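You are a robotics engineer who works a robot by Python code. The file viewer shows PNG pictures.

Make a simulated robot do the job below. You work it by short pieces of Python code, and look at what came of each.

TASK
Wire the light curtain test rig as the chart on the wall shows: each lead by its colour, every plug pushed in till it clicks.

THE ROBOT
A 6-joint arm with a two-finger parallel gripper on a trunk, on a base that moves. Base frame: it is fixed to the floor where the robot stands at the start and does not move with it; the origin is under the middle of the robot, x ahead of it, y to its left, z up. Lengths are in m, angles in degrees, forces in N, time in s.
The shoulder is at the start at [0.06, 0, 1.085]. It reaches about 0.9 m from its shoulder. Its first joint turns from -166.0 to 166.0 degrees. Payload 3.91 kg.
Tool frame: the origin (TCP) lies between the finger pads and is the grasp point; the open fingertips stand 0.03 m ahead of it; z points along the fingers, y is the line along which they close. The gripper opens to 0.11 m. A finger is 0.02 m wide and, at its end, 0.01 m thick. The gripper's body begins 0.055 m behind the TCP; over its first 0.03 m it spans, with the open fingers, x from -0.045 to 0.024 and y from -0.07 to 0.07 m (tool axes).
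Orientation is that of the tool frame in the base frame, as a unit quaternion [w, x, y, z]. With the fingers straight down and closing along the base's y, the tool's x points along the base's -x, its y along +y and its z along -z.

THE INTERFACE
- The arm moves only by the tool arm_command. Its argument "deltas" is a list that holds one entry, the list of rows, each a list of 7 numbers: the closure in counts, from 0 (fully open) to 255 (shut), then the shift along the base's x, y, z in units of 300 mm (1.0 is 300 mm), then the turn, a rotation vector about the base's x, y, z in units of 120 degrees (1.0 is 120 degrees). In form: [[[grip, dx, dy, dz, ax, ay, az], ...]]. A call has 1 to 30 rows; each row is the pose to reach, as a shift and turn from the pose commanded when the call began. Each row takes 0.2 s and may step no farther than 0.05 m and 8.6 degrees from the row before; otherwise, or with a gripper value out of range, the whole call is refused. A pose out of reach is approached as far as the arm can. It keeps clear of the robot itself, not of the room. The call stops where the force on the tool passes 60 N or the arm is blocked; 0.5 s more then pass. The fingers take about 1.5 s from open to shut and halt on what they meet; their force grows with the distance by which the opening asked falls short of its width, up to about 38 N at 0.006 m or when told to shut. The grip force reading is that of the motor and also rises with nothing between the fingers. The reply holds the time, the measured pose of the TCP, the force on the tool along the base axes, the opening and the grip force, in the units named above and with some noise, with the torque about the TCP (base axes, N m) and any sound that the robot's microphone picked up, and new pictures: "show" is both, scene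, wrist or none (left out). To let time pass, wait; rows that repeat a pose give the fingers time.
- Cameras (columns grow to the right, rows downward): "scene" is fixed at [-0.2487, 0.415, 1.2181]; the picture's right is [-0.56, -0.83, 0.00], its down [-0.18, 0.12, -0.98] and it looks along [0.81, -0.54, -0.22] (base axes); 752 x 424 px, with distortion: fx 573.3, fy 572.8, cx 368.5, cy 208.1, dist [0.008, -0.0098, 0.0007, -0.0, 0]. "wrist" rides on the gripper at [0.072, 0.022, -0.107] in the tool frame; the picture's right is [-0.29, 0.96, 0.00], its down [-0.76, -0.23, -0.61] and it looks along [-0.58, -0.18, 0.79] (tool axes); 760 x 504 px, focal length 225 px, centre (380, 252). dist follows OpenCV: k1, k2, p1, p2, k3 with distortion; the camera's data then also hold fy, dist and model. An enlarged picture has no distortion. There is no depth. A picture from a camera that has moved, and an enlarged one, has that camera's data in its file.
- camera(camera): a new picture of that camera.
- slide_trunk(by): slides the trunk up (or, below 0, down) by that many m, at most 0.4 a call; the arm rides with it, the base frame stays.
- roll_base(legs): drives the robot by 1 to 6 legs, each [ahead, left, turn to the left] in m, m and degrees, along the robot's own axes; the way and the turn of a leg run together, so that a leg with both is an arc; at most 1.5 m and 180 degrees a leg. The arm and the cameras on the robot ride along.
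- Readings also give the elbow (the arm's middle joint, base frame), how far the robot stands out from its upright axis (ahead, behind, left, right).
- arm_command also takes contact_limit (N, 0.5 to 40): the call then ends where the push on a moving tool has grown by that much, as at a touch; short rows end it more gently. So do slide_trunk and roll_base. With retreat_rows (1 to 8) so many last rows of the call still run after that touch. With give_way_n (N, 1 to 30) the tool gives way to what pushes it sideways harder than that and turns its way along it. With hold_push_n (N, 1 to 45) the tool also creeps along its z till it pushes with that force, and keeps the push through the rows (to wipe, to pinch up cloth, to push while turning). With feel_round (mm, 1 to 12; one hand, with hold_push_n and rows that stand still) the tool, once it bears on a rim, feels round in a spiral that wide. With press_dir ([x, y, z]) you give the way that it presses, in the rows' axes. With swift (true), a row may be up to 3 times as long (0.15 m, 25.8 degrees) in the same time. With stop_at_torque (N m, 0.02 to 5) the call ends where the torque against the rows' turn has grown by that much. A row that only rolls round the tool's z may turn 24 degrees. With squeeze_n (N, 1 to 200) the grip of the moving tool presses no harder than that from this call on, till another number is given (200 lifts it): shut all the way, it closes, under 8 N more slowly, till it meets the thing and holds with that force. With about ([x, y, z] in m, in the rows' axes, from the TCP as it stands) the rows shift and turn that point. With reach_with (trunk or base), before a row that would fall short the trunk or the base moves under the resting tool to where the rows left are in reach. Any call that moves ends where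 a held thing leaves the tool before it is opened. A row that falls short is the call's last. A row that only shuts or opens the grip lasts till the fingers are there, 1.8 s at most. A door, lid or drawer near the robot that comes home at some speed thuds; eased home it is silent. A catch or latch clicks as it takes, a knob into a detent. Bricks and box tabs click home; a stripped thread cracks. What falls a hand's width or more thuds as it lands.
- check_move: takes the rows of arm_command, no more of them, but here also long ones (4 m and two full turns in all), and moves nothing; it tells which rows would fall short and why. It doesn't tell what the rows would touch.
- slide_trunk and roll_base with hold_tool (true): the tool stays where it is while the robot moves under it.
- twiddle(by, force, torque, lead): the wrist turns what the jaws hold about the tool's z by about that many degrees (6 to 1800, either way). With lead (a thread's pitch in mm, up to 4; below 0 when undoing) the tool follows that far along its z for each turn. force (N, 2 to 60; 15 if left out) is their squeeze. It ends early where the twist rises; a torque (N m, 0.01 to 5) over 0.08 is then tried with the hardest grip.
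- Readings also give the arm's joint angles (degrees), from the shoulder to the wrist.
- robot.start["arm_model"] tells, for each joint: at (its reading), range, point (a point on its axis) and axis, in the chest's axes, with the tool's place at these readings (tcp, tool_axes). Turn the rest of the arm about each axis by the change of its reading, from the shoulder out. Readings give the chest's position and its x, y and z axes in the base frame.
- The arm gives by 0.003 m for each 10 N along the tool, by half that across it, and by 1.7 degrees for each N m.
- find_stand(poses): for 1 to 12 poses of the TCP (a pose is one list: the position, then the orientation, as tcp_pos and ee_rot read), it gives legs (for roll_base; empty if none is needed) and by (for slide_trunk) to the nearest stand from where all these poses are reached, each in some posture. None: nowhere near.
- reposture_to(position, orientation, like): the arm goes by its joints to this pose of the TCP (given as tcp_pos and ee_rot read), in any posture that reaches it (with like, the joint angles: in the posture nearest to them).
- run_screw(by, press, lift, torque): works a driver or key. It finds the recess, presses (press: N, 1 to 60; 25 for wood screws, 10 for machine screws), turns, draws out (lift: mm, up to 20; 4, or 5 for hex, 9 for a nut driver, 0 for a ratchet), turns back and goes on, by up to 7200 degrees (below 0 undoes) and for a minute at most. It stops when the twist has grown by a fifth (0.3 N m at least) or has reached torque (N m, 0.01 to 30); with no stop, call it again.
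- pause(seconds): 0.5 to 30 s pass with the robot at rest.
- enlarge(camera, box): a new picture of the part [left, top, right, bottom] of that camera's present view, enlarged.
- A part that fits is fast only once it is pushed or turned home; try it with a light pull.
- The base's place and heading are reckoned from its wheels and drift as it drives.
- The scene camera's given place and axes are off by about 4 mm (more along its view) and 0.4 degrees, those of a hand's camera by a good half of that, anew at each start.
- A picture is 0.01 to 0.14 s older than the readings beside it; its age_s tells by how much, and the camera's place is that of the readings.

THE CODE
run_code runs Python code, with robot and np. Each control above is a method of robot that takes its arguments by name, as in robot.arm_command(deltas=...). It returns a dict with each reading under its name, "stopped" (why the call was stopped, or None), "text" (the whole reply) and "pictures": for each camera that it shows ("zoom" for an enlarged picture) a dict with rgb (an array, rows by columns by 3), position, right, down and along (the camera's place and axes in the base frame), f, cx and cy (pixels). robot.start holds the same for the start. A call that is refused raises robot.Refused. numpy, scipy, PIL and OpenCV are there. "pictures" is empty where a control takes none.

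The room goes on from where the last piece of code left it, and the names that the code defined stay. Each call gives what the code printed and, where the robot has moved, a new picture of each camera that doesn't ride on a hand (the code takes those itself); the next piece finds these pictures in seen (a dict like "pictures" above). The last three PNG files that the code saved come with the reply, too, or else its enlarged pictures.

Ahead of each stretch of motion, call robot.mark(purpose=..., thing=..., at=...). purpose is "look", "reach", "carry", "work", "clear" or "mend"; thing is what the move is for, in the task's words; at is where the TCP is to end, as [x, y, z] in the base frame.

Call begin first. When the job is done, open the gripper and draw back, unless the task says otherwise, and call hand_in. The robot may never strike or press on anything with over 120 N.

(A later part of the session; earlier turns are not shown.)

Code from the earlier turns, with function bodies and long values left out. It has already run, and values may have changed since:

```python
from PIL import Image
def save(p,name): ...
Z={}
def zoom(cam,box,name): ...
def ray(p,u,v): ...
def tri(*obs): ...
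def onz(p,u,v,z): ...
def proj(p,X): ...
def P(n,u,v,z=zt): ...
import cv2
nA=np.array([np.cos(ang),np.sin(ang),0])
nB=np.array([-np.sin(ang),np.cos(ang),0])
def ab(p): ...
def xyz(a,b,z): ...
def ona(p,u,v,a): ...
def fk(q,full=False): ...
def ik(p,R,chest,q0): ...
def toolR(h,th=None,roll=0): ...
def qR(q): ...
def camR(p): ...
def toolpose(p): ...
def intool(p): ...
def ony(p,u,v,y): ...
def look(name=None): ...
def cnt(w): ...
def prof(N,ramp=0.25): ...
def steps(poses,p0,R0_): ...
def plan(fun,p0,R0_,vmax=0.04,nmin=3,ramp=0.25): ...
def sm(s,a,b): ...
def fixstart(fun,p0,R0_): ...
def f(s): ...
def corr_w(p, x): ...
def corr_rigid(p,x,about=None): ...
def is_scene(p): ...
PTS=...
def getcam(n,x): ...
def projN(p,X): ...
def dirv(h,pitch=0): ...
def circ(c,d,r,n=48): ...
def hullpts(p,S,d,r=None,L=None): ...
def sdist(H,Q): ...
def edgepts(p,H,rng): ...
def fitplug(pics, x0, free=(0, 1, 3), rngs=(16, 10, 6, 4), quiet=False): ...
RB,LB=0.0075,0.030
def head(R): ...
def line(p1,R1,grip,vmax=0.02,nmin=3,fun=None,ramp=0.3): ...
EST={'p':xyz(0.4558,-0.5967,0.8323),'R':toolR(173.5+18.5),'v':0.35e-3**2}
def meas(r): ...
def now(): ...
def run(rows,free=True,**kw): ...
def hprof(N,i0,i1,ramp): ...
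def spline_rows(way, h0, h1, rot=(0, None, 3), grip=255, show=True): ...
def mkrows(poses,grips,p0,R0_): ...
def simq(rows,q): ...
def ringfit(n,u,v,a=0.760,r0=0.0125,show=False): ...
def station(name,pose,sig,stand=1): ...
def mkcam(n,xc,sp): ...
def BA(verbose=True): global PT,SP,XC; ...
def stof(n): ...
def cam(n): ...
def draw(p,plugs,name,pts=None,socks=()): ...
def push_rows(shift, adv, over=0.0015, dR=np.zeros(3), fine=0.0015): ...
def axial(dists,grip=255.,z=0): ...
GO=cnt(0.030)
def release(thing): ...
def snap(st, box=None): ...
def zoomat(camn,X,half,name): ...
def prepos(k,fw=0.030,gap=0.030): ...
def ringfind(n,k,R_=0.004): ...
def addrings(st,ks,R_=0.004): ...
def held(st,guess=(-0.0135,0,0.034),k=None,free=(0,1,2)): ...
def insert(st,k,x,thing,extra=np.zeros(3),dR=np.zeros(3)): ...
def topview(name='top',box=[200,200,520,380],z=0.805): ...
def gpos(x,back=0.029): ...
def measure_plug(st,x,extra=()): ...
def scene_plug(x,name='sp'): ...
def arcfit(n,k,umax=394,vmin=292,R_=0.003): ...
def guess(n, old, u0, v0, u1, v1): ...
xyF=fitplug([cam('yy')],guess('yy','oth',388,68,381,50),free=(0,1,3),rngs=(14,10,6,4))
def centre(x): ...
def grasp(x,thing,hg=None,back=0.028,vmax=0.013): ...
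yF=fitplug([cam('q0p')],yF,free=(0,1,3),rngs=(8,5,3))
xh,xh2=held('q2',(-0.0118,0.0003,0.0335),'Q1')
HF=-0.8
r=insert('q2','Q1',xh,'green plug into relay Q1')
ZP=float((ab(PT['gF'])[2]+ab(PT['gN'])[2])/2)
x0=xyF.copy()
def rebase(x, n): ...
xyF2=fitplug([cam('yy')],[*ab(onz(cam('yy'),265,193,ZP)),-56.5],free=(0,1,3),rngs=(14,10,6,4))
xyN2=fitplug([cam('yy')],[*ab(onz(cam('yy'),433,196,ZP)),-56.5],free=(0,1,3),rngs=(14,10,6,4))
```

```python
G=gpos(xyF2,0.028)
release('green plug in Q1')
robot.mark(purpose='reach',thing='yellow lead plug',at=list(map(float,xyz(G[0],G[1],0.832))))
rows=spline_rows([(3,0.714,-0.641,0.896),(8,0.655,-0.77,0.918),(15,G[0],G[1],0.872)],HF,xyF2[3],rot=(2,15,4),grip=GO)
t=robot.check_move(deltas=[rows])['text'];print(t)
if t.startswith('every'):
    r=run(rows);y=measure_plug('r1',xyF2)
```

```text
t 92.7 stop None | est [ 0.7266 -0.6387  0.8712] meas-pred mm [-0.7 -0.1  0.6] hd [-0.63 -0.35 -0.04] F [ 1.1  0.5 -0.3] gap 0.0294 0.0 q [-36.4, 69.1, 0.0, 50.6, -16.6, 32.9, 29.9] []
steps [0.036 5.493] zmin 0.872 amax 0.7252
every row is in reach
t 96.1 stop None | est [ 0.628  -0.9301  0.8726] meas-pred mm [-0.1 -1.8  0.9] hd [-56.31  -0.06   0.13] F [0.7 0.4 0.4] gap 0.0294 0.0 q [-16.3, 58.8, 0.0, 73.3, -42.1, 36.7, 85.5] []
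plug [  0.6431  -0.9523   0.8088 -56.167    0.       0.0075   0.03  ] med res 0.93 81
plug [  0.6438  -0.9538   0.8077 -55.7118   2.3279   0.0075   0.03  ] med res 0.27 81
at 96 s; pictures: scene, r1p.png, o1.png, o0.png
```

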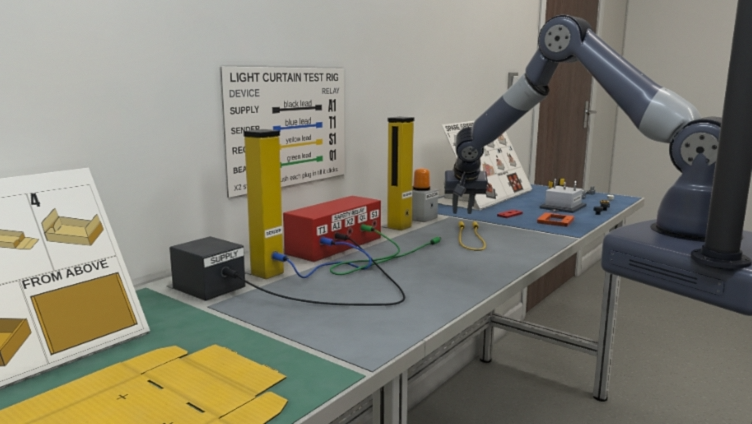

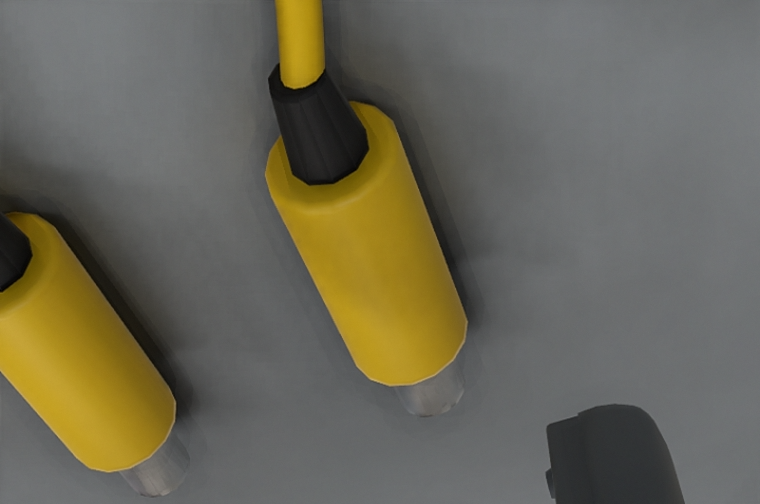

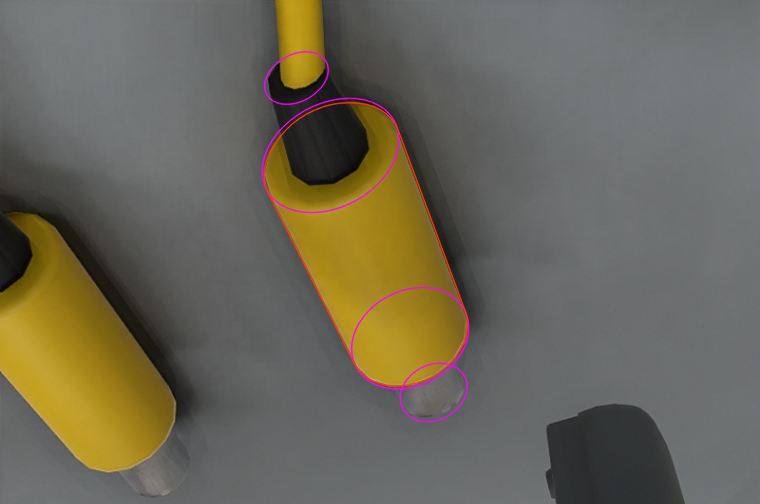

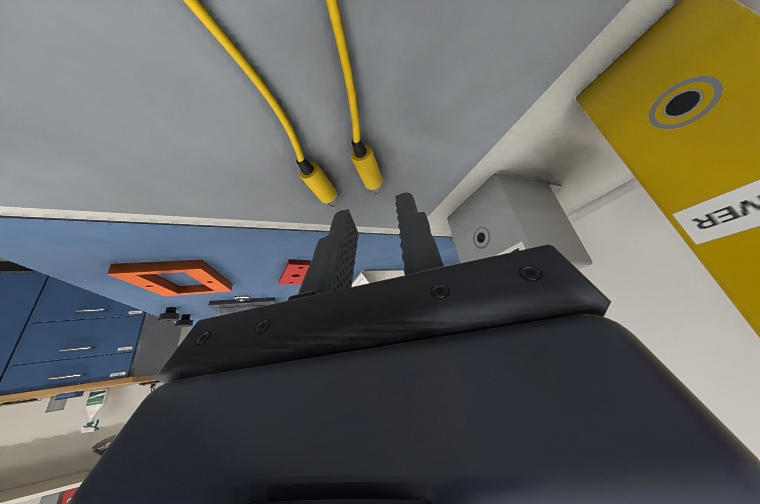

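```python
addrings('r1',['rec','bea'],R_=0.005);BA(False);cam_scene=cam('S0');print(ab(SP['r1'][0]),ab(PT['S1']),ab(PT['rec']),ab(PT['bea']),XC[:3])
EST['p']=SP['r1'][0].copy()
ZP=float((ab(PT['gF'])[2]+ab(PT['gN'])[2])/2);y[2]=ZP
y=fitplug([cam('r1p')],y,free=(0,1,3),rngs=(8,5,3));y[2]+=0.0005
r=grasp(y,'yellow lead plug',back=0.029)
if 0.0125<r['finger_gap']<0.0155:
    Pp=prepos('S1',fw=0.029);Pp[2]+=0.0008
    robot.mark(purpose='carry',thing='yellow lead plug to relay socket S1',at=list(map(float,xyz(*Pp))))
    rows=spline_rows([(3,0.63,-0.923,0.862),(8,0.652,-0.83,0.918),(13,0.678,-0.718,0.902),(17,*Pp)],y[3],HF,rot=(1,14,4))
    t=robot.check_move(deltas=[rows])['text'];print(t)
    if t.startswith('every'):
        r=run(rows);snap('r2');zoom('wrist',[320,180,440,280],'r2z');zoomat('scene',PT['S1']-0.02*nA,32,'r2s');save(Z['r2'],'r2.png')
```

```text
r1rec uv [354.7 253.4] from (np.float64(352.7), np.float64(260.9)) r 10.49 res 0.28 90
r1bea uv [374.7 249.4] from (np.float64(379.3), np.float64(245.9)) r 10.62 res 0.45 90
[ 0.6282 -0.9299  0.873 ] [ 0.7558 -0.6892  0.8459] [ 0.7536 -0.839   0.8459] [ 0.7515 -0.969   0.846 ] [-0.0043  0.001   0.0032]
plug [  0.6437  -0.9527   0.8086 -56.1108   0.       0.0075   0.03  ] med res 0.56 80
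t 98.0 stop None | est [ 0.6279 -0.9287  0.8316] meas-pred mm [ 0.9 -0.2 -0.9] hd [-56.19  -0.1    0.14] F [-0.1  0.3  0.2] gap 0.0132 38.2 q [-16.4, 63.9, 0.0, 72.1, -45.9, 33.9, 90.2] []
steps [0.026 5.466] zmin 0.8362 amax 0.6968
every row is in reach
t 102.5 stop None | est [ 0.6962 -0.6878  0.8688] meas-pred mm [-0.9  0.8 -1.1] hd [-1.13  0.25 -0.  ] F [-0.6 -0.3  0.2] gap 0.0132 38.0 q [-32.7, 63.6, 0.0, 63.7, -18.2, 24.3, 29.6] []
r2z {'position': array([ 0.7614, -0.4452,  0.925 ]), 'right': array([-0.0468,  0.9882,  0.1456]), 'down': array([ 0.4035, -0.1147,  0.9078]), 'along': array([ 0.9138,  0.1012, -0.3934]), 'f': 1133.6, 'cx': 380.0, 'cy': 362.9, 'age_s': 0.079} (504, 760, 3)
at 102 s; pictures: scene, r2z.png, r2s.png, r2.png
```

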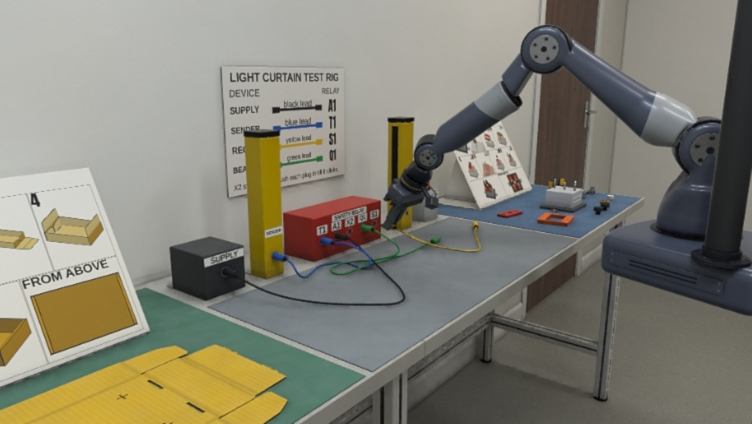

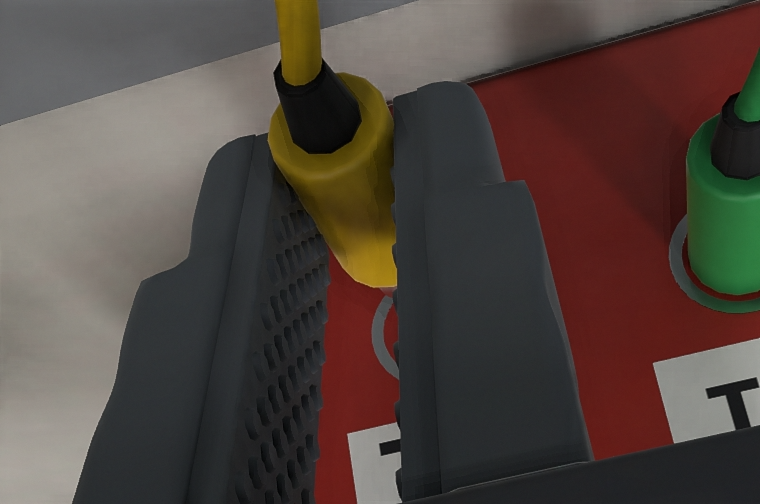

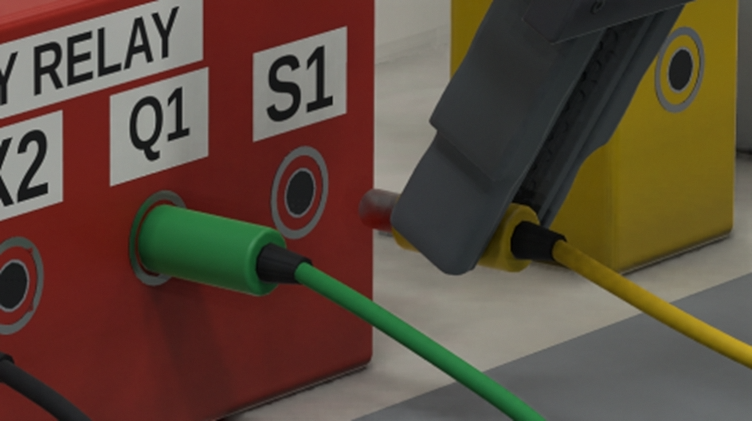

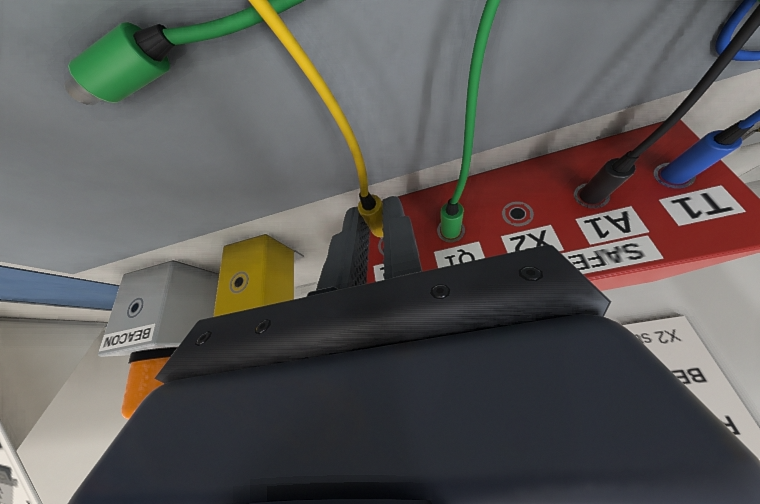

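```python
addrings('r2',['X2','rec','bea'],R_=0.005);PTS['S1'].append(arcfit('r2z','S1',umax=392,R_=0.004))
BA(False);cam_scene=cam('S0');print(ab(SP['r2'][0]),head(SP['r2'][1]),ab(PT['S1']),XC[:3])
xh,xh2=held('r2',(-0.0135,0.0003,0.035),'S1')
```

```text
r2X2 uv [383.3 249. ] from (np.float64(382.3), np.float64(250.4)) r 10.5 res 0.05 90
r2rec uv [379.9 252.7] from (np.float64(379.6), np.float64(254.0)) r 10.59 res 0.26 90
r2bea uv [381.  256.2] from (np.float64(380.9), np.float64(256.1)) r 10.63 res 0.47 89
arc offset mm [ 0.0422 -0.0169] res 0.01 22
[ 0.6963 -0.6877  0.8687] (np.float64(-1.023495531454382), np.float64(0.12521303351372123), np.float64(0.049654235485611105)) [ 0.7557 -0.6891  0.846 ] [-0.0043  0.001   0.0032]
plug [ 0.7244 -0.6881  0.8457 -1.0235  0.1252  0.0075  0.03  ] med res 0.54 105
plug [ 0.7244 -0.688   0.8459 -0.8006  0.7689  0.0075  0.03  ] med res 0.54 105
in tool [-0.0128  0.0001  0.034 ]
adv 0.03123617953631646 shift mm [-0.0075 -0.5381  0.2439]
at 102 s; pictures: r2bea.png, o1.png, o2.png
```

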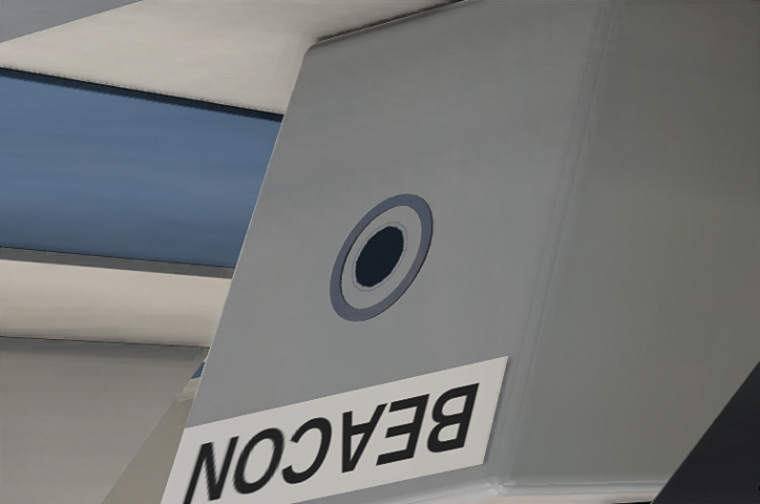

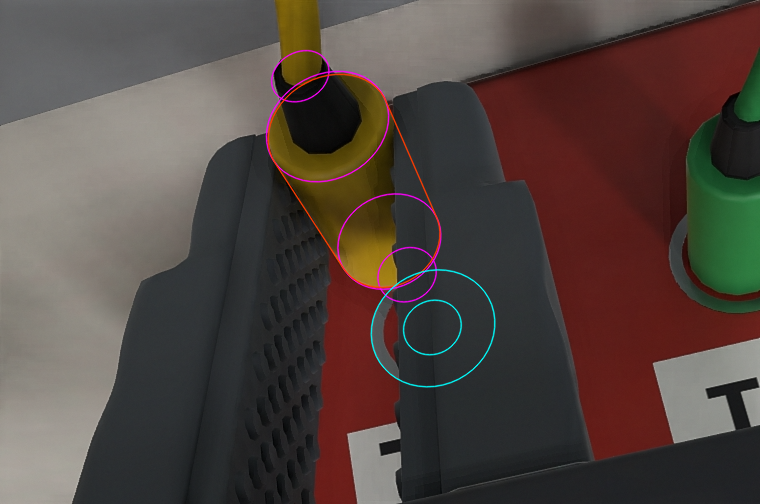

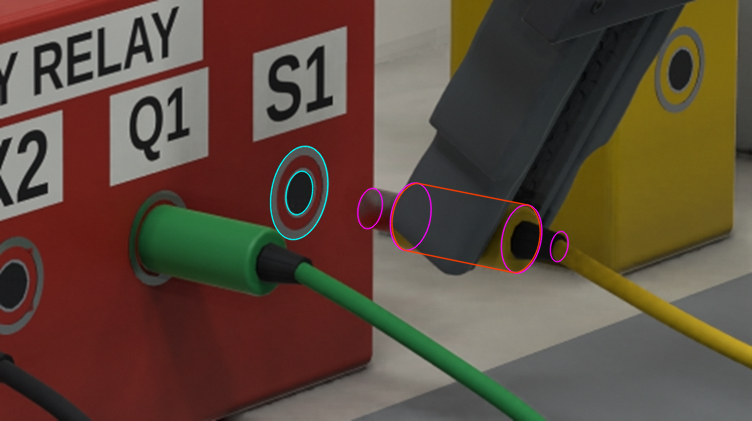

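```python
r=insert('r2','S1',xh,'yellow plug into relay S1')
topview(box=[350,205,500,290])
```

```text
t 105.6 stop None | est [ 0.733  -0.6888  0.869 ] meas-pred mm [-5.2 -1.  -0.4] hd [-1.11 -0.37  0.04] F [-12.6   1.2   2.9] gap 0.0132 37.7 q [-31.8, 68.0, 0.0, 53.7, -13.6, 30.1, 24.1] ['heard: snap']
t 106.5 stop None | est [ 0.7264 -0.6887  0.869 ] meas-pred mm [ 1.9 -1.3 -0.9] hd [-0.88  0.13  0.13] F [0.3 2.  0.4] gap 0.0132 38.4 q [-31.8, 67.5, 0.0, 54.7, -13.9, 29.0, 24.3] []
post_w {'position': array([ 0.7928, -0.4376,  0.9251]), 'right': array([-0.0502,  0.9879,  0.1465]), 'down': array([ 0.4069, -0.1138,  0.9064]), 'along': array([ 0.9122,  0.1051, -0.3962]), 'f': 1133.6, 'cx': 380.0, 'cy': 362.9, 'age_s': 0.103} (504, 760, 3)
at 107 s; pictures: scene, post_s.png, big.png, top.png
```

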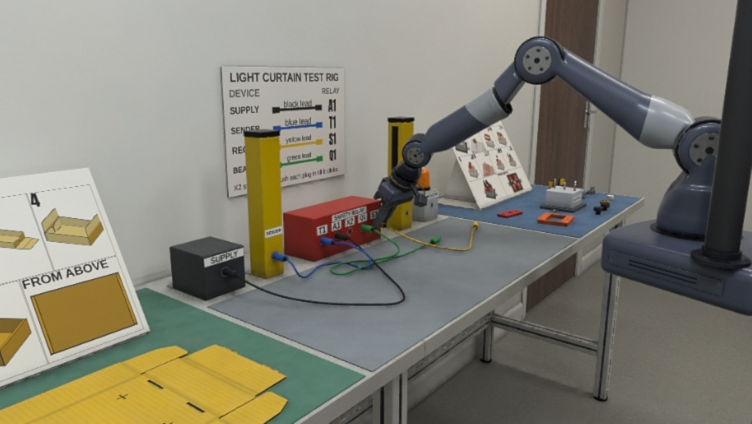

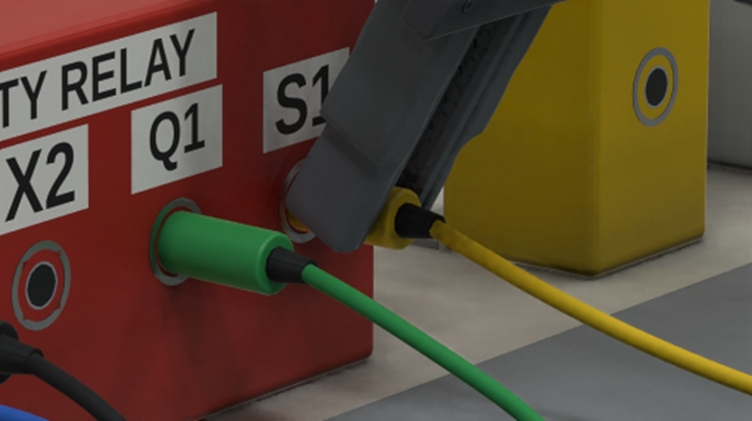

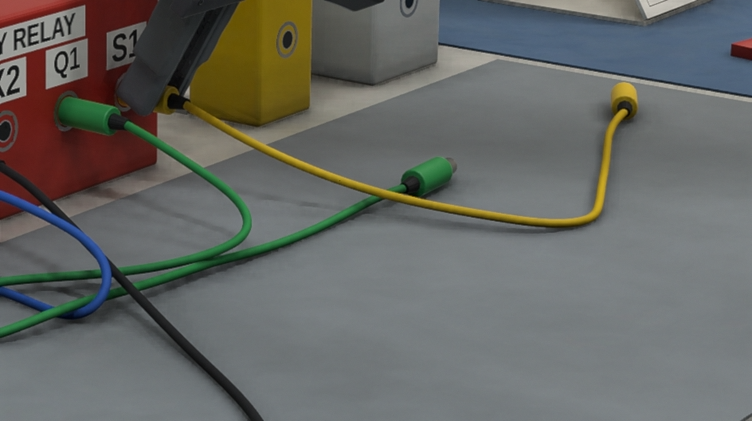

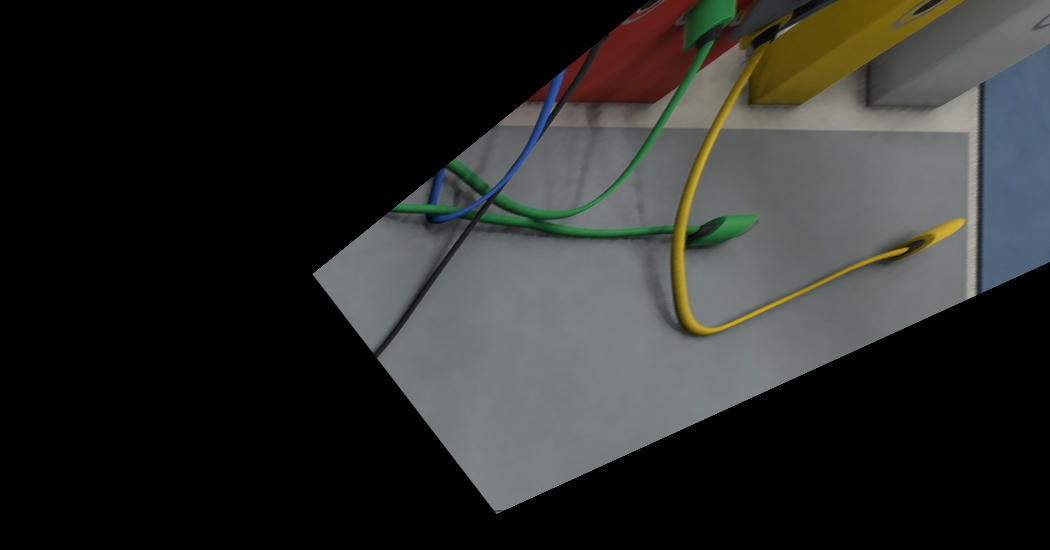

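```python
r=run(axial([-0.0013,-0.0013,-0.0013]),free=False)
zoom('scene',[322,238,412,289],'cr')
xgN2=scene_plug(np.r_[0.6128,-0.7745,ZP,-85,0,RB,LB])
```

```text
t 107.2 stop None | est [ 0.7251 -0.6887  0.869 ] meas-pred mm [ 3.2 -0.8 -0.6] hd [-0.85  0.28  0.17] F [ 5.3  1.6 -0.4] gap 0.0132 37.9 q [-31.8, 67.4, 0.0, 55.1, -14.2, 28.5, 24.5] []
cr {'position': array([-0.2487,  0.415 ,  1.2181]), 'right': array([-0.5553, -0.8317,  0.    ]), 'down': array([-0.1837,  0.1227, -0.9753]), 'along': array([ 0.8111, -0.5416, -0.2209]), 'f': 4723.8, 'cx': 388.4, 'cy': -246.7, 'age_s': 0.089} (421, 752, 3)
plug [  0.614   -0.7735   0.8086 -86.0668   0.       0.0075   0.03  ] med res 0.25 82
at 107 s; pictures: scene, cr.png, sp.png, o2.png
```

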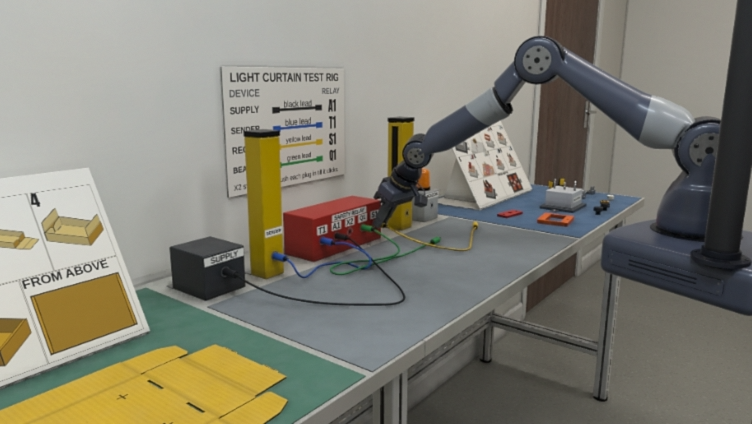

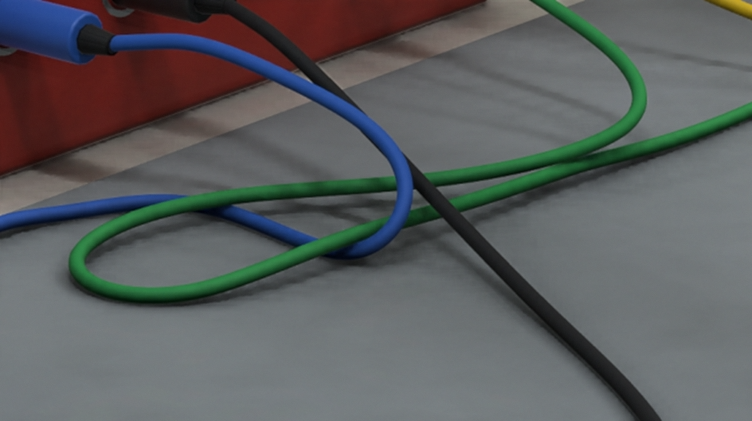

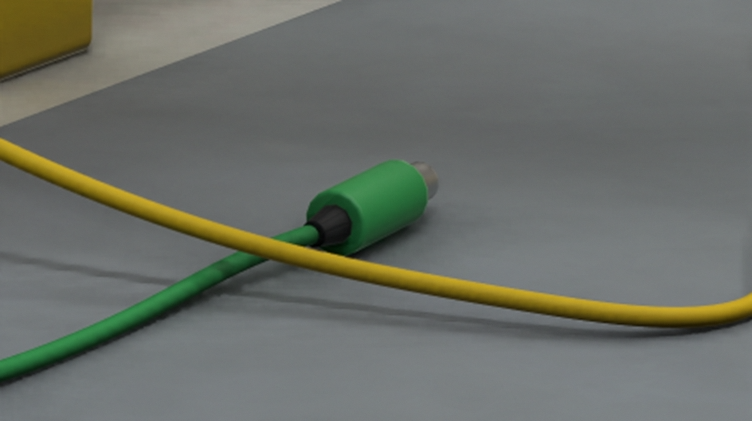

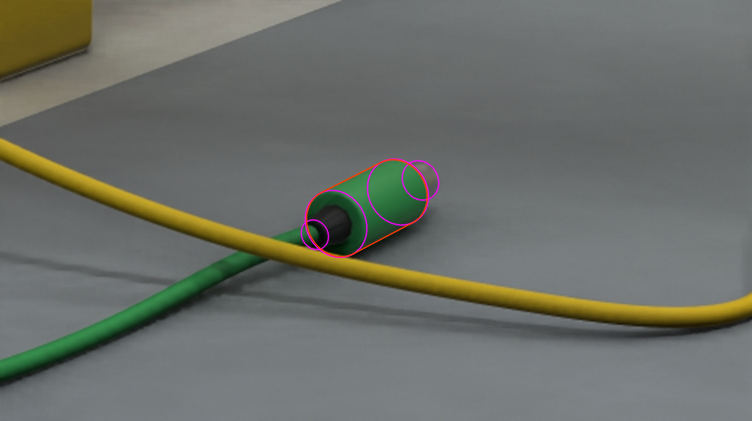

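```python
xgN2[3]=-85.6;G=gpos(xgN2,0.0285);zg=ZP+0.0236
release('yellow plug in S1')
robot.mark(purpose='reach',thing='second green lead plug',at=list(map(float,xyz(G[0],G[1],zg))))
rows=spline_rows([(3,0.714,-0.69,0.895),(8,0.655,-0.722,0.908),(13,G[0]+0.002,G[1]+0.001,0.875),(15,G[0],G[1],0.853),(18,G[0],G[1],zg)],HF,xgN2[3],rot=(1,14,2.5),grip=GO)
p0,_=now();print(np.array([ab(p0+np.array(w[1:4])*0.3) for w in rows[10:]]))
t=robot.check_move(deltas=[rows])['text'];print(t)
if t.startswith('every'):
    r=run(rows);snap('t1');zoom('wrist',[315,165,435,265],'t1p')
    y=fitplug([cam('t1p')],xgN2,free=(0,1,3),rngs=(20,12,8,5,3));T,R=now();print('in tool',R.T@(xyz(*y[:3])-T))
```

```text
t 108.4 stop None | est [ 0.7264 -0.6889  0.8687] meas-pred mm [ 3.2 -0.6 -0.8] hd [-0.83  0.26  0.07] F [-0.2  0.2  0.2] gap 0.0302 0.0 q [-31.8, 67.6, 0.0, 54.7, -14.0, 28.8, 24.2] []
steps [0.015 7.536] zmin 0.8322 amax 0.725
[[ 0.6245 -0.7387  0.8926]
 [ 0.618  -0.742   0.8845]
 [ 0.6139 -0.7441  0.875 ]
 [ 0.6122 -0.7449  0.8642]
 [ 0.6119 -0.7451  0.853 ]
 [ 0.6118 -0.7451  0.8427]
 [ 0.6118 -0.7451  0.8352]
 [ 0.6119 -0.7451  0.8322]]
every row is in reach
t 112.3 stop None | est [ 0.6113 -0.7454  0.8323] meas-pred mm [-1.3 -0.6  0.2] hd [-85.35   0.07  -0.26] F [1.1 0.2 1.2] gap 0.0302 0.0 q [-36.5, 70.3, 0.0, 56.4, -32.4, 64.9, 120.0] []
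t1p {'position': array([ 0.7899, -0.398 ,  0.8888]), 'right': array([0.9793, 0.1457, 0.1407]), 'down': array([-0.0688, -0.4139,  0.9077]), 'along': array([ 0.1905, -0.8986, -0.3953]), 'f': 1133.6, 'cx': 405.2, 'cy': 438.5, 'age_s': 0.095} (504, 760, 3)
plug [  0.615   -0.7712   0.8086 -88.4745   0.       0.0075   0.03  ] med res 0.98 57
in tool [-0.0107  0.0017  0.0336]
at 112 s; pictures: scene, t1.png, t1p.png
```

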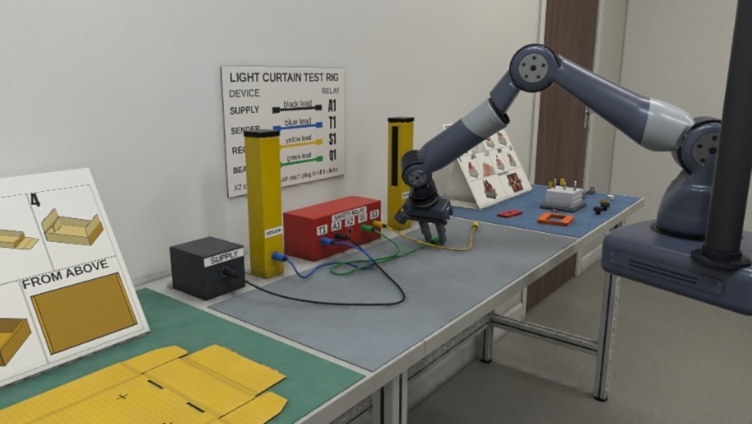

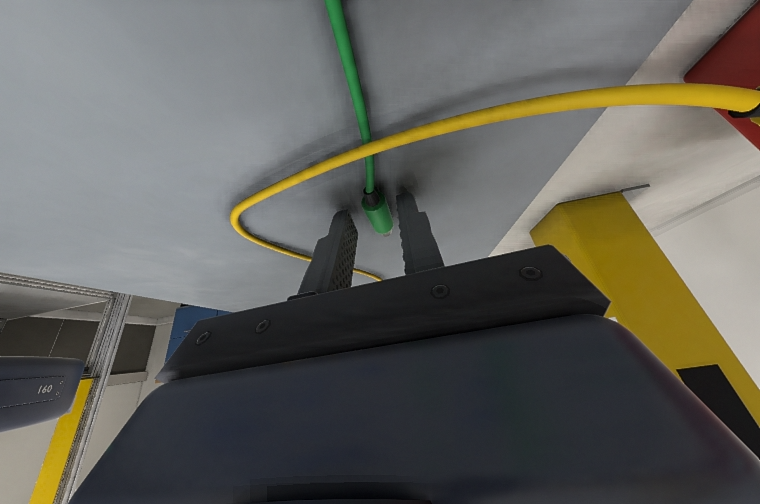

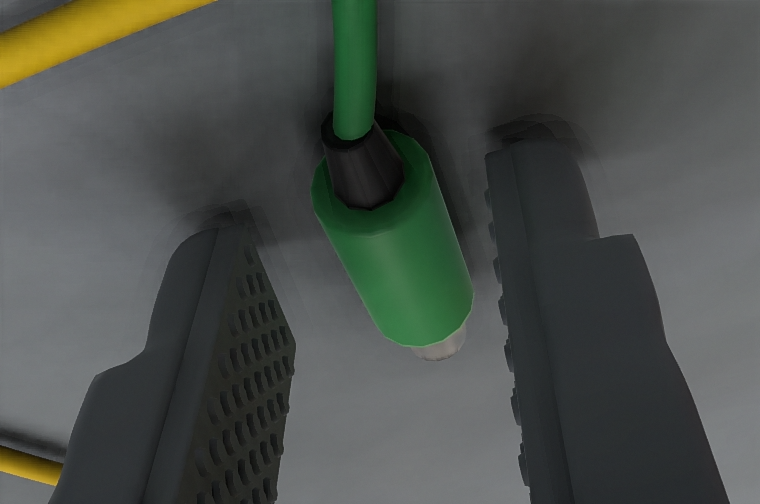

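```python
sh=(0.002*nA+0.002*nB)/0.3
r=run([[GO,*map(float,sh),0,0,0],[255.,*map(float,sh),0,0,0]])
if 0.0125<r['finger_gap']<0.0155:
    Pp=prepos('bea',fw=0.0285);Pp[2]+=0.001
    robot.mark(purpose='carry',thing='green lead plug to the BEACON socket',at=list(map(float,xyz(*Pp))))
    rows=spline_rows([(3,0.615,-0.753,0.847),(9,0.628,-0.84,0.872),(16,0.662,-0.942,0.875),(22,*Pp)],-85.5,HF,rot=(3,21,4))
    t=robot.check_move(deltas=[rows])['text'];print(t)
    if t.startswith('every'):
        r=run(rows);snap('t2');zoom('wrist',[320,180,440,280],'t2z');zoomat('scene',PT['bea']-0.02*nA,32,'t2s');save(Z['t2'],'t2.png')
```

```text
t 113.3 stop None | est [ 0.6129 -0.7433  0.8324] meas-pred mm [-1.2  0.3  0.3] hd [-85.42   0.03  -0.43] F [ 0.3  0.8 -0.4] gap 0.0132 37.7 q [-36.7, 70.6, 0.0, 55.5, -32.3, 65.4, 119.7] []
steps [0.018 5.596] zmin 0.8347 amax 0.693
every row is in reach
t 118.4 stop None | est [ 0.6928 -0.9685  0.87  ] meas-pred mm [-0.3 -0.5  0.2] hd [-1.03  0.    0.42] F [0.  0.1 0.6] gap 0.0131 38.1 q [-3.8, 63.6, 0.0, 63.2, 17.7, 25.0, -28.3] []
t2z {'position': array([ 0.8476, -0.7127,  0.9272]), 'right': array([-0.0478,  0.9872,  0.1524]), 'down': array([ 0.4089, -0.1199,  0.9047]), 'along': array([ 0.9114,  0.1055, -0.3979]), 'f': 1133.6, 'cx': 380.0, 'cy': 362.9, 'age_s': 0.089} (504, 760, 3)
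at 118 s; pictures: scene, t2z.png, t2s.png, t2.png
```

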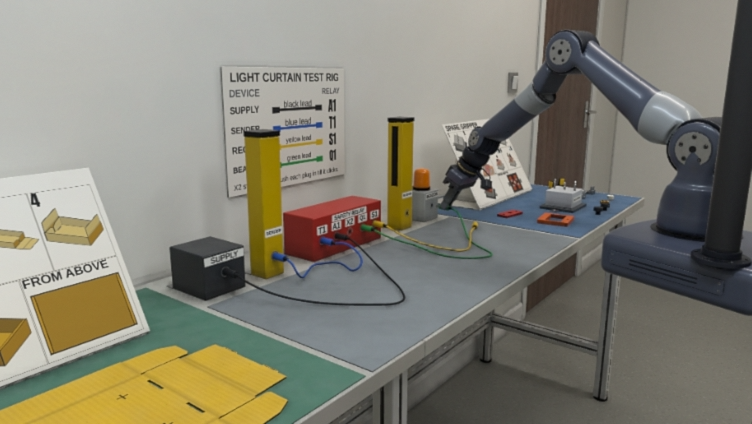

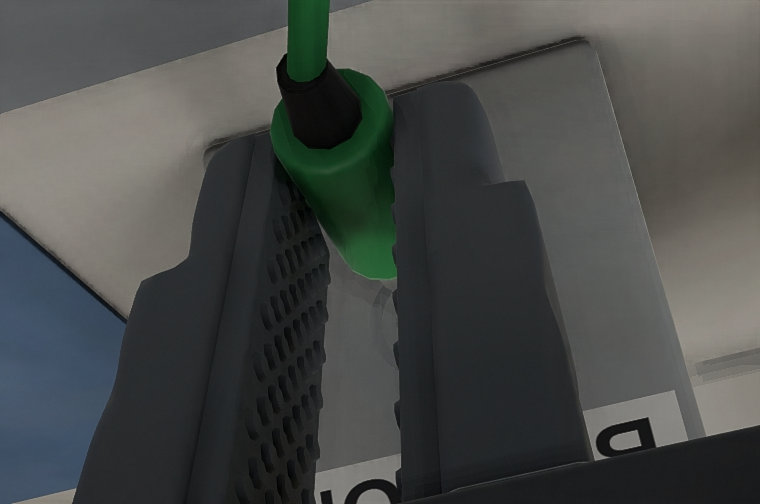

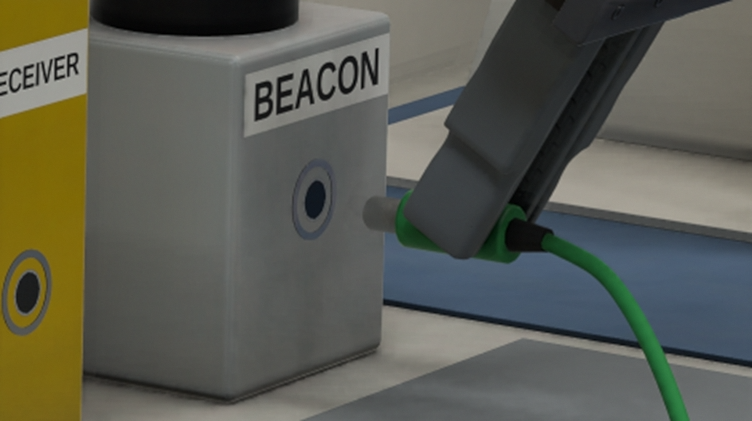

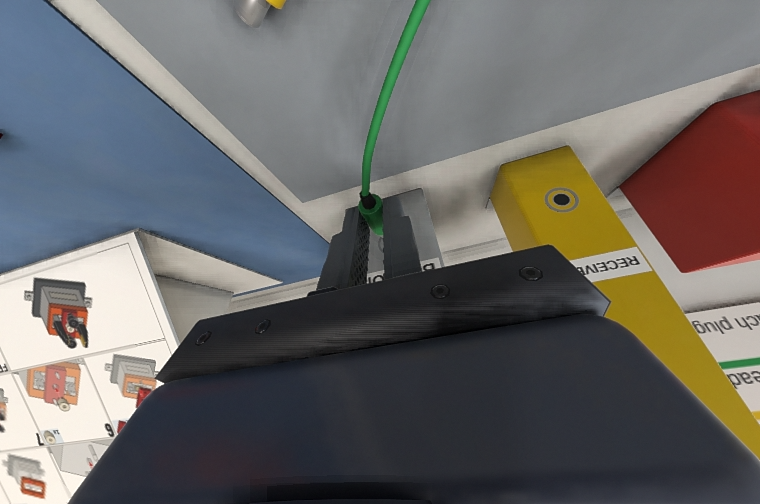

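```python
addrings('t2',['rec'],R_=0.005)
BA(False);cam_scene=cam('S0');print(ab(SP['t2'][0]),head(SP['t2'][1]),ab(PT['bea']),XC[:3])
try: print(arcfit('t2z','bea',umax=391,vmin=286,R_=0.003))
except Exception as e: print('no arc',e)
xh,xh2=held('t2',(-0.013,0.0003,0.0352),'bea')
im=np.asarray(Z['t2z']['rgb']).astype(float)[230:430,300:500];im=np.clip((im-50)*4,0,255).astype(np.uint8);im=cv2.resize(im,None,fx=3,fy=3,interpolation=cv2.INTER_CUBIC)
U=(projN(cam('t2z'),circ(PT['bea'],dirv(HF),0.0105))-[300,230]+0.5)*3
for q in U: cv2.circle(im,(int(q[0]),int(q[1])),1,(0,255,255),-1)
Image.fromarray(im).save('o3.png')
```

```text
t2rec uv [381.7 243.5] from (np.float64(380.4), np.float64(242.6)) r 10.63 res 0.25 90
[ 0.6931 -0.9686  0.8704] (np.float64(-0.9435283027526612), np.float64(0.02138910374503557), np.float64(0.24238124679488945)) [ 0.7512 -0.9688  0.846 ] [-0.0043  0.0011  0.0033]
arc offset mm [-0.8011  0.1187] res 0.21 18
('t2z', np.float64(430.3047142696776), np.float64(316.22845615164977), 1.0)
plug [ 0.7234 -0.9692  0.8449 -0.9435  0.0214  0.0075  0.03  ] med res 0.48 110
plug [ 0.7233 -0.9689  0.845  -0.2835  0.2234  0.0075  0.03  ] med res 0.37 110
in tool [-0.0135 -0.0001  0.0373]
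adv 0.027863896547994 shift mm [0.0109 0.7777 1.1   ]
at 118 s; pictures: o1.png, o2.png, o3.png
```

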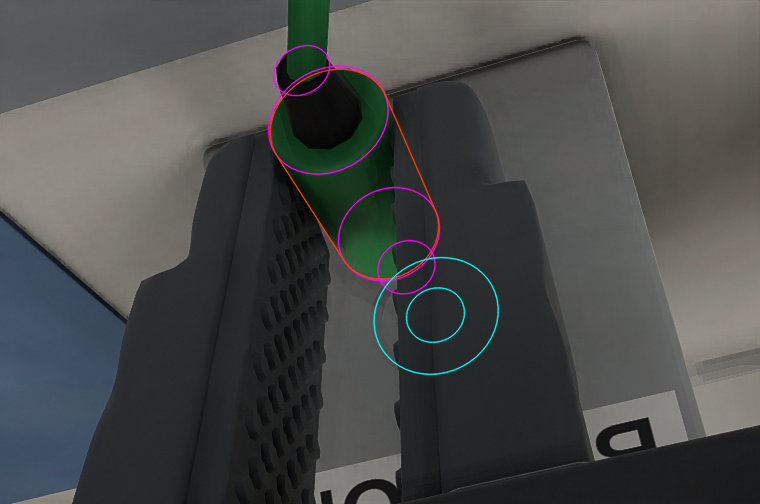

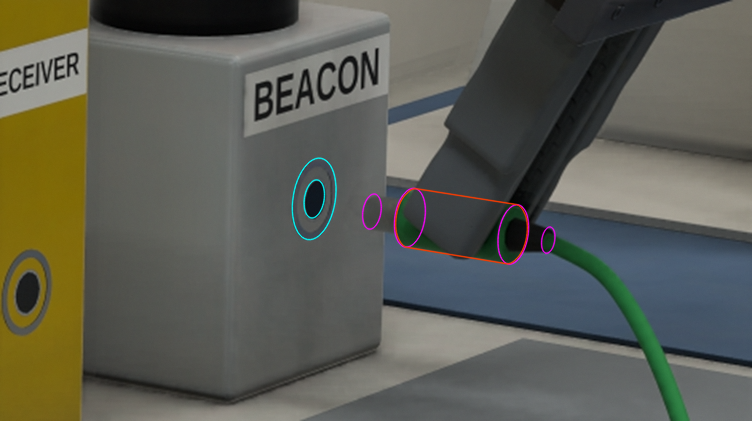

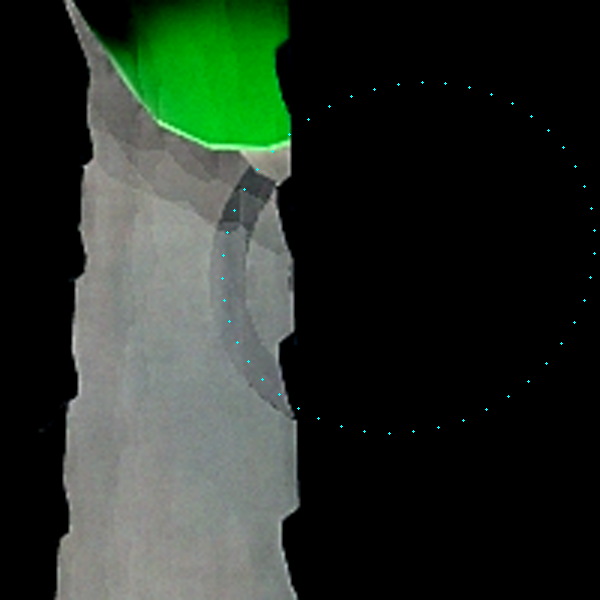

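```python
PTS['bea'].append(arcfit('t2z','bea',umax=391,vmin=286,R_=0.003))
BA(False);cam_scene=cam('S0');print(ab(SP['t2'][0]),ab(PT['bea']));arcfit('t2z','bea',umax=391,vmin=286,R_=0.003)
xh,xh2=held('t2',(-0.0135,0.0,0.0372),'bea')
D=PT['bea']-xyz(*xh[:3]);sh=D-(D@dirv(HF))*dirv(HF)
if np.linalg.norm(sh)<0.002:
    r=insert('t2','bea',xh,'green plug into the BEACON socket')
    topview(box=[350,200,510,290])
```

```text
arc offset mm [-0.8011  0.1187] res 0.21 18
[ 0.6934 -0.9686  0.8702] [ 0.7516 -0.9695  0.8458]
arc offset mm [ 0.476  -0.8833] res 1.02 13
plug [ 0.7233 -0.969   0.845  -0.9711  0.0196  0.0075  0.03  ] med res 0.47 110
plug [ 0.7233 -0.9688  0.845  -0.3937 -0.0155  0.0075  0.03  ] med res 0.37 109
in tool [-0.0133 -0.      0.0369]
adv 0.028300762873419243 shift mm [-0.0011 -0.0818  0.8869]
t 121.4 stop None | est [ 0.7272 -0.9691  0.8711] meas-pred mm [-5.3  0.3  0.4] hd [-1.03 -0.61  0.03] F [-12.4  -0.1   2.9] gap 0.0131 37.3 q [-4.7, 67.5, 0.0, 54.3, 12.9, 30.2, -22.8] ['heard: snap']
t 122.3 stop None | est [ 0.7206 -0.969   0.8711] meas-pred mm [ 1.2 -0.1 -0.7] hd [-1.14  0.08 -0.16] F [ 1.6 -2.2 -0.9] gap 0.0131 37.9 q [-4.7, 67.0, 0.0, 55.5, 13.4, 28.7, -23.2] []
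post_w {'position': array([ 0.8756, -0.7034,  0.9263]), 'right': array([-0.0449,  0.9889,  0.1415]), 'down': array([ 0.4052, -0.1113,  0.9074]), 'along': array([ 0.9131,  0.0981, -0.3958]), 'f': 1133.6, 'cx': 380.0, 'cy': 362.9, 'age_s': 0.095} (504, 760, 3)
at 122 s; pictures: scene, post_s.png, big.png, top.png
```

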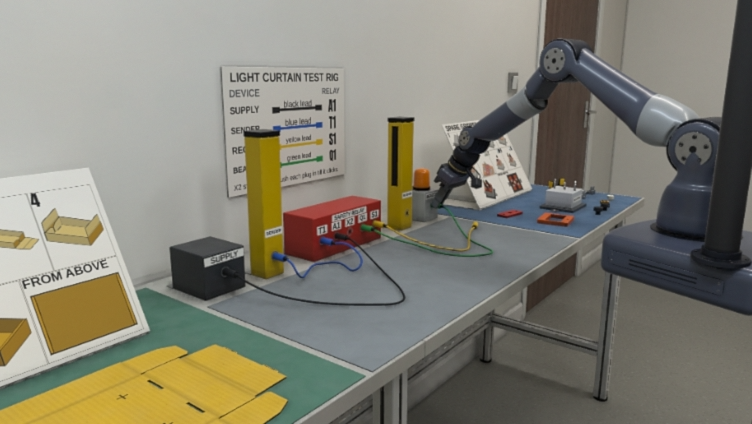

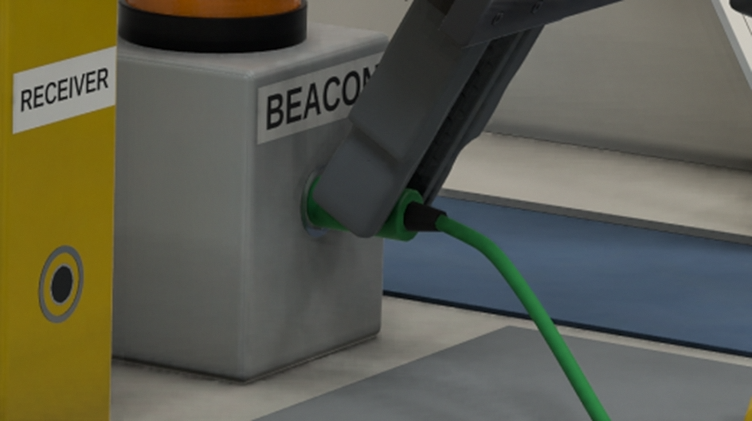

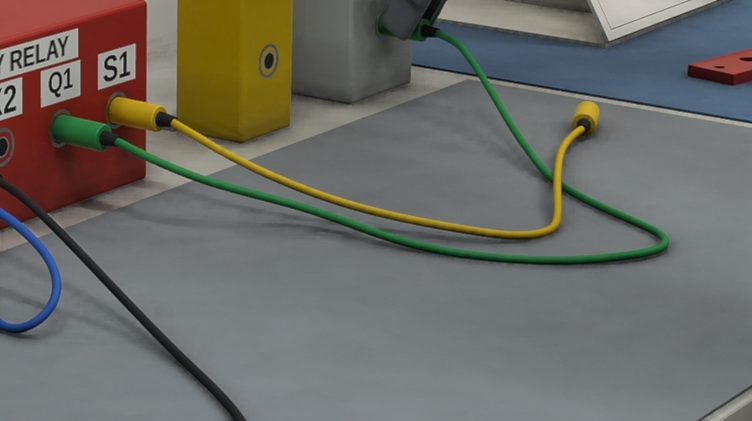

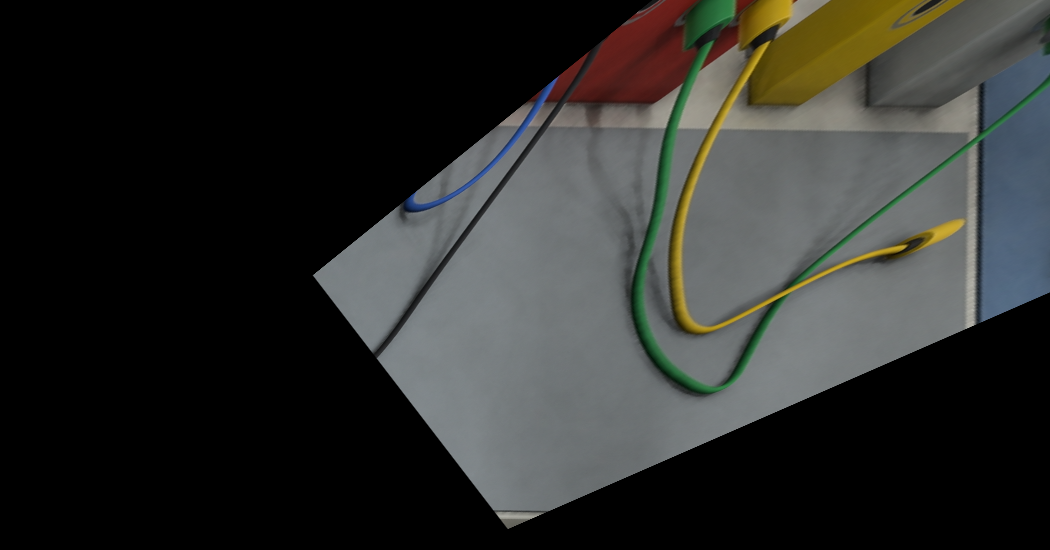

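```python
r=run(axial([-0.001,-0.001,-0.001]),free=False)
if ab(np.array(r['mean force']))[0]>2.5:
    xyN3=scene_plug(xyN2);G=gpos(xyN3,0.029)
    release('green plug in BEACON')
    robot.mark(purpose='reach',thing='second yellow lead plug',at=list(map(float,xyz(G[0],G[1],0.832))))
    rows=spline_rows([(3,0.707,-0.968,0.894),(7,0.645,-0.958,0.898),(12,G[0],G[1],0.872)],HF,xyN3[3],rot=(2,12,3),grip=GO)
    t=robot.check_move(deltas=[rows])['text'];print(t)
    if t.startswith('every'):
        r=run(rows);y=measure_plug('u1',xyN3)
```

```text
t 123.0 stop None | est [ 0.7196 -0.969   0.8711] meas-pred mm [ 2.2 -0.1 -0.7] hd [-1.04  0.26 -0.18] F [ 6.3 -0.7 -1.6] gap 0.0131 38.1 q [-4.6, 66.9, 0.0, 55.8, 13.9, 28.3, -23.9] []
plug [  0.6092  -0.9742   0.8088 -67.1197   0.       0.0075   0.03  ] med res 0.61 82
t 124.2 stop None | est [ 0.7204 -0.9692  0.8707] meas-pred mm [ 2.1 -0.5 -1. ] hd [-1.07  0.24 -0.21] F [ 0.2 -0.1 -0.1] gap 0.0301 0.1 q [-4.7, 67.0, 0.0, 55.7, 13.7, 28.3, -23.6] []
steps [0.018 8.406] zmin 0.872 amax 0.7192
every row is in reach
t 127.1 stop None | est [ 0.5974 -0.9473  0.8723] meas-pred mm [-1.3  0.4  0.8] hd [-67.06  -0.28  -0.09] F [-0.1  0.1 -0.8] gap 0.0301 0.0 q [-15.3, 57.4, 0.0, 76.5, -43.3, 40.3, 95.6] []
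plug [  0.61    -0.9746   0.8088 -67.6257   0.       0.0075   0.03  ] med res 0.53 82
plug [  0.6104  -0.9759   0.808  -67.181    2.3764   0.0075   0.03  ] med res 0.07 81
at 127 s; pictures: scene, u1p.png, o1.png, o0.png
```

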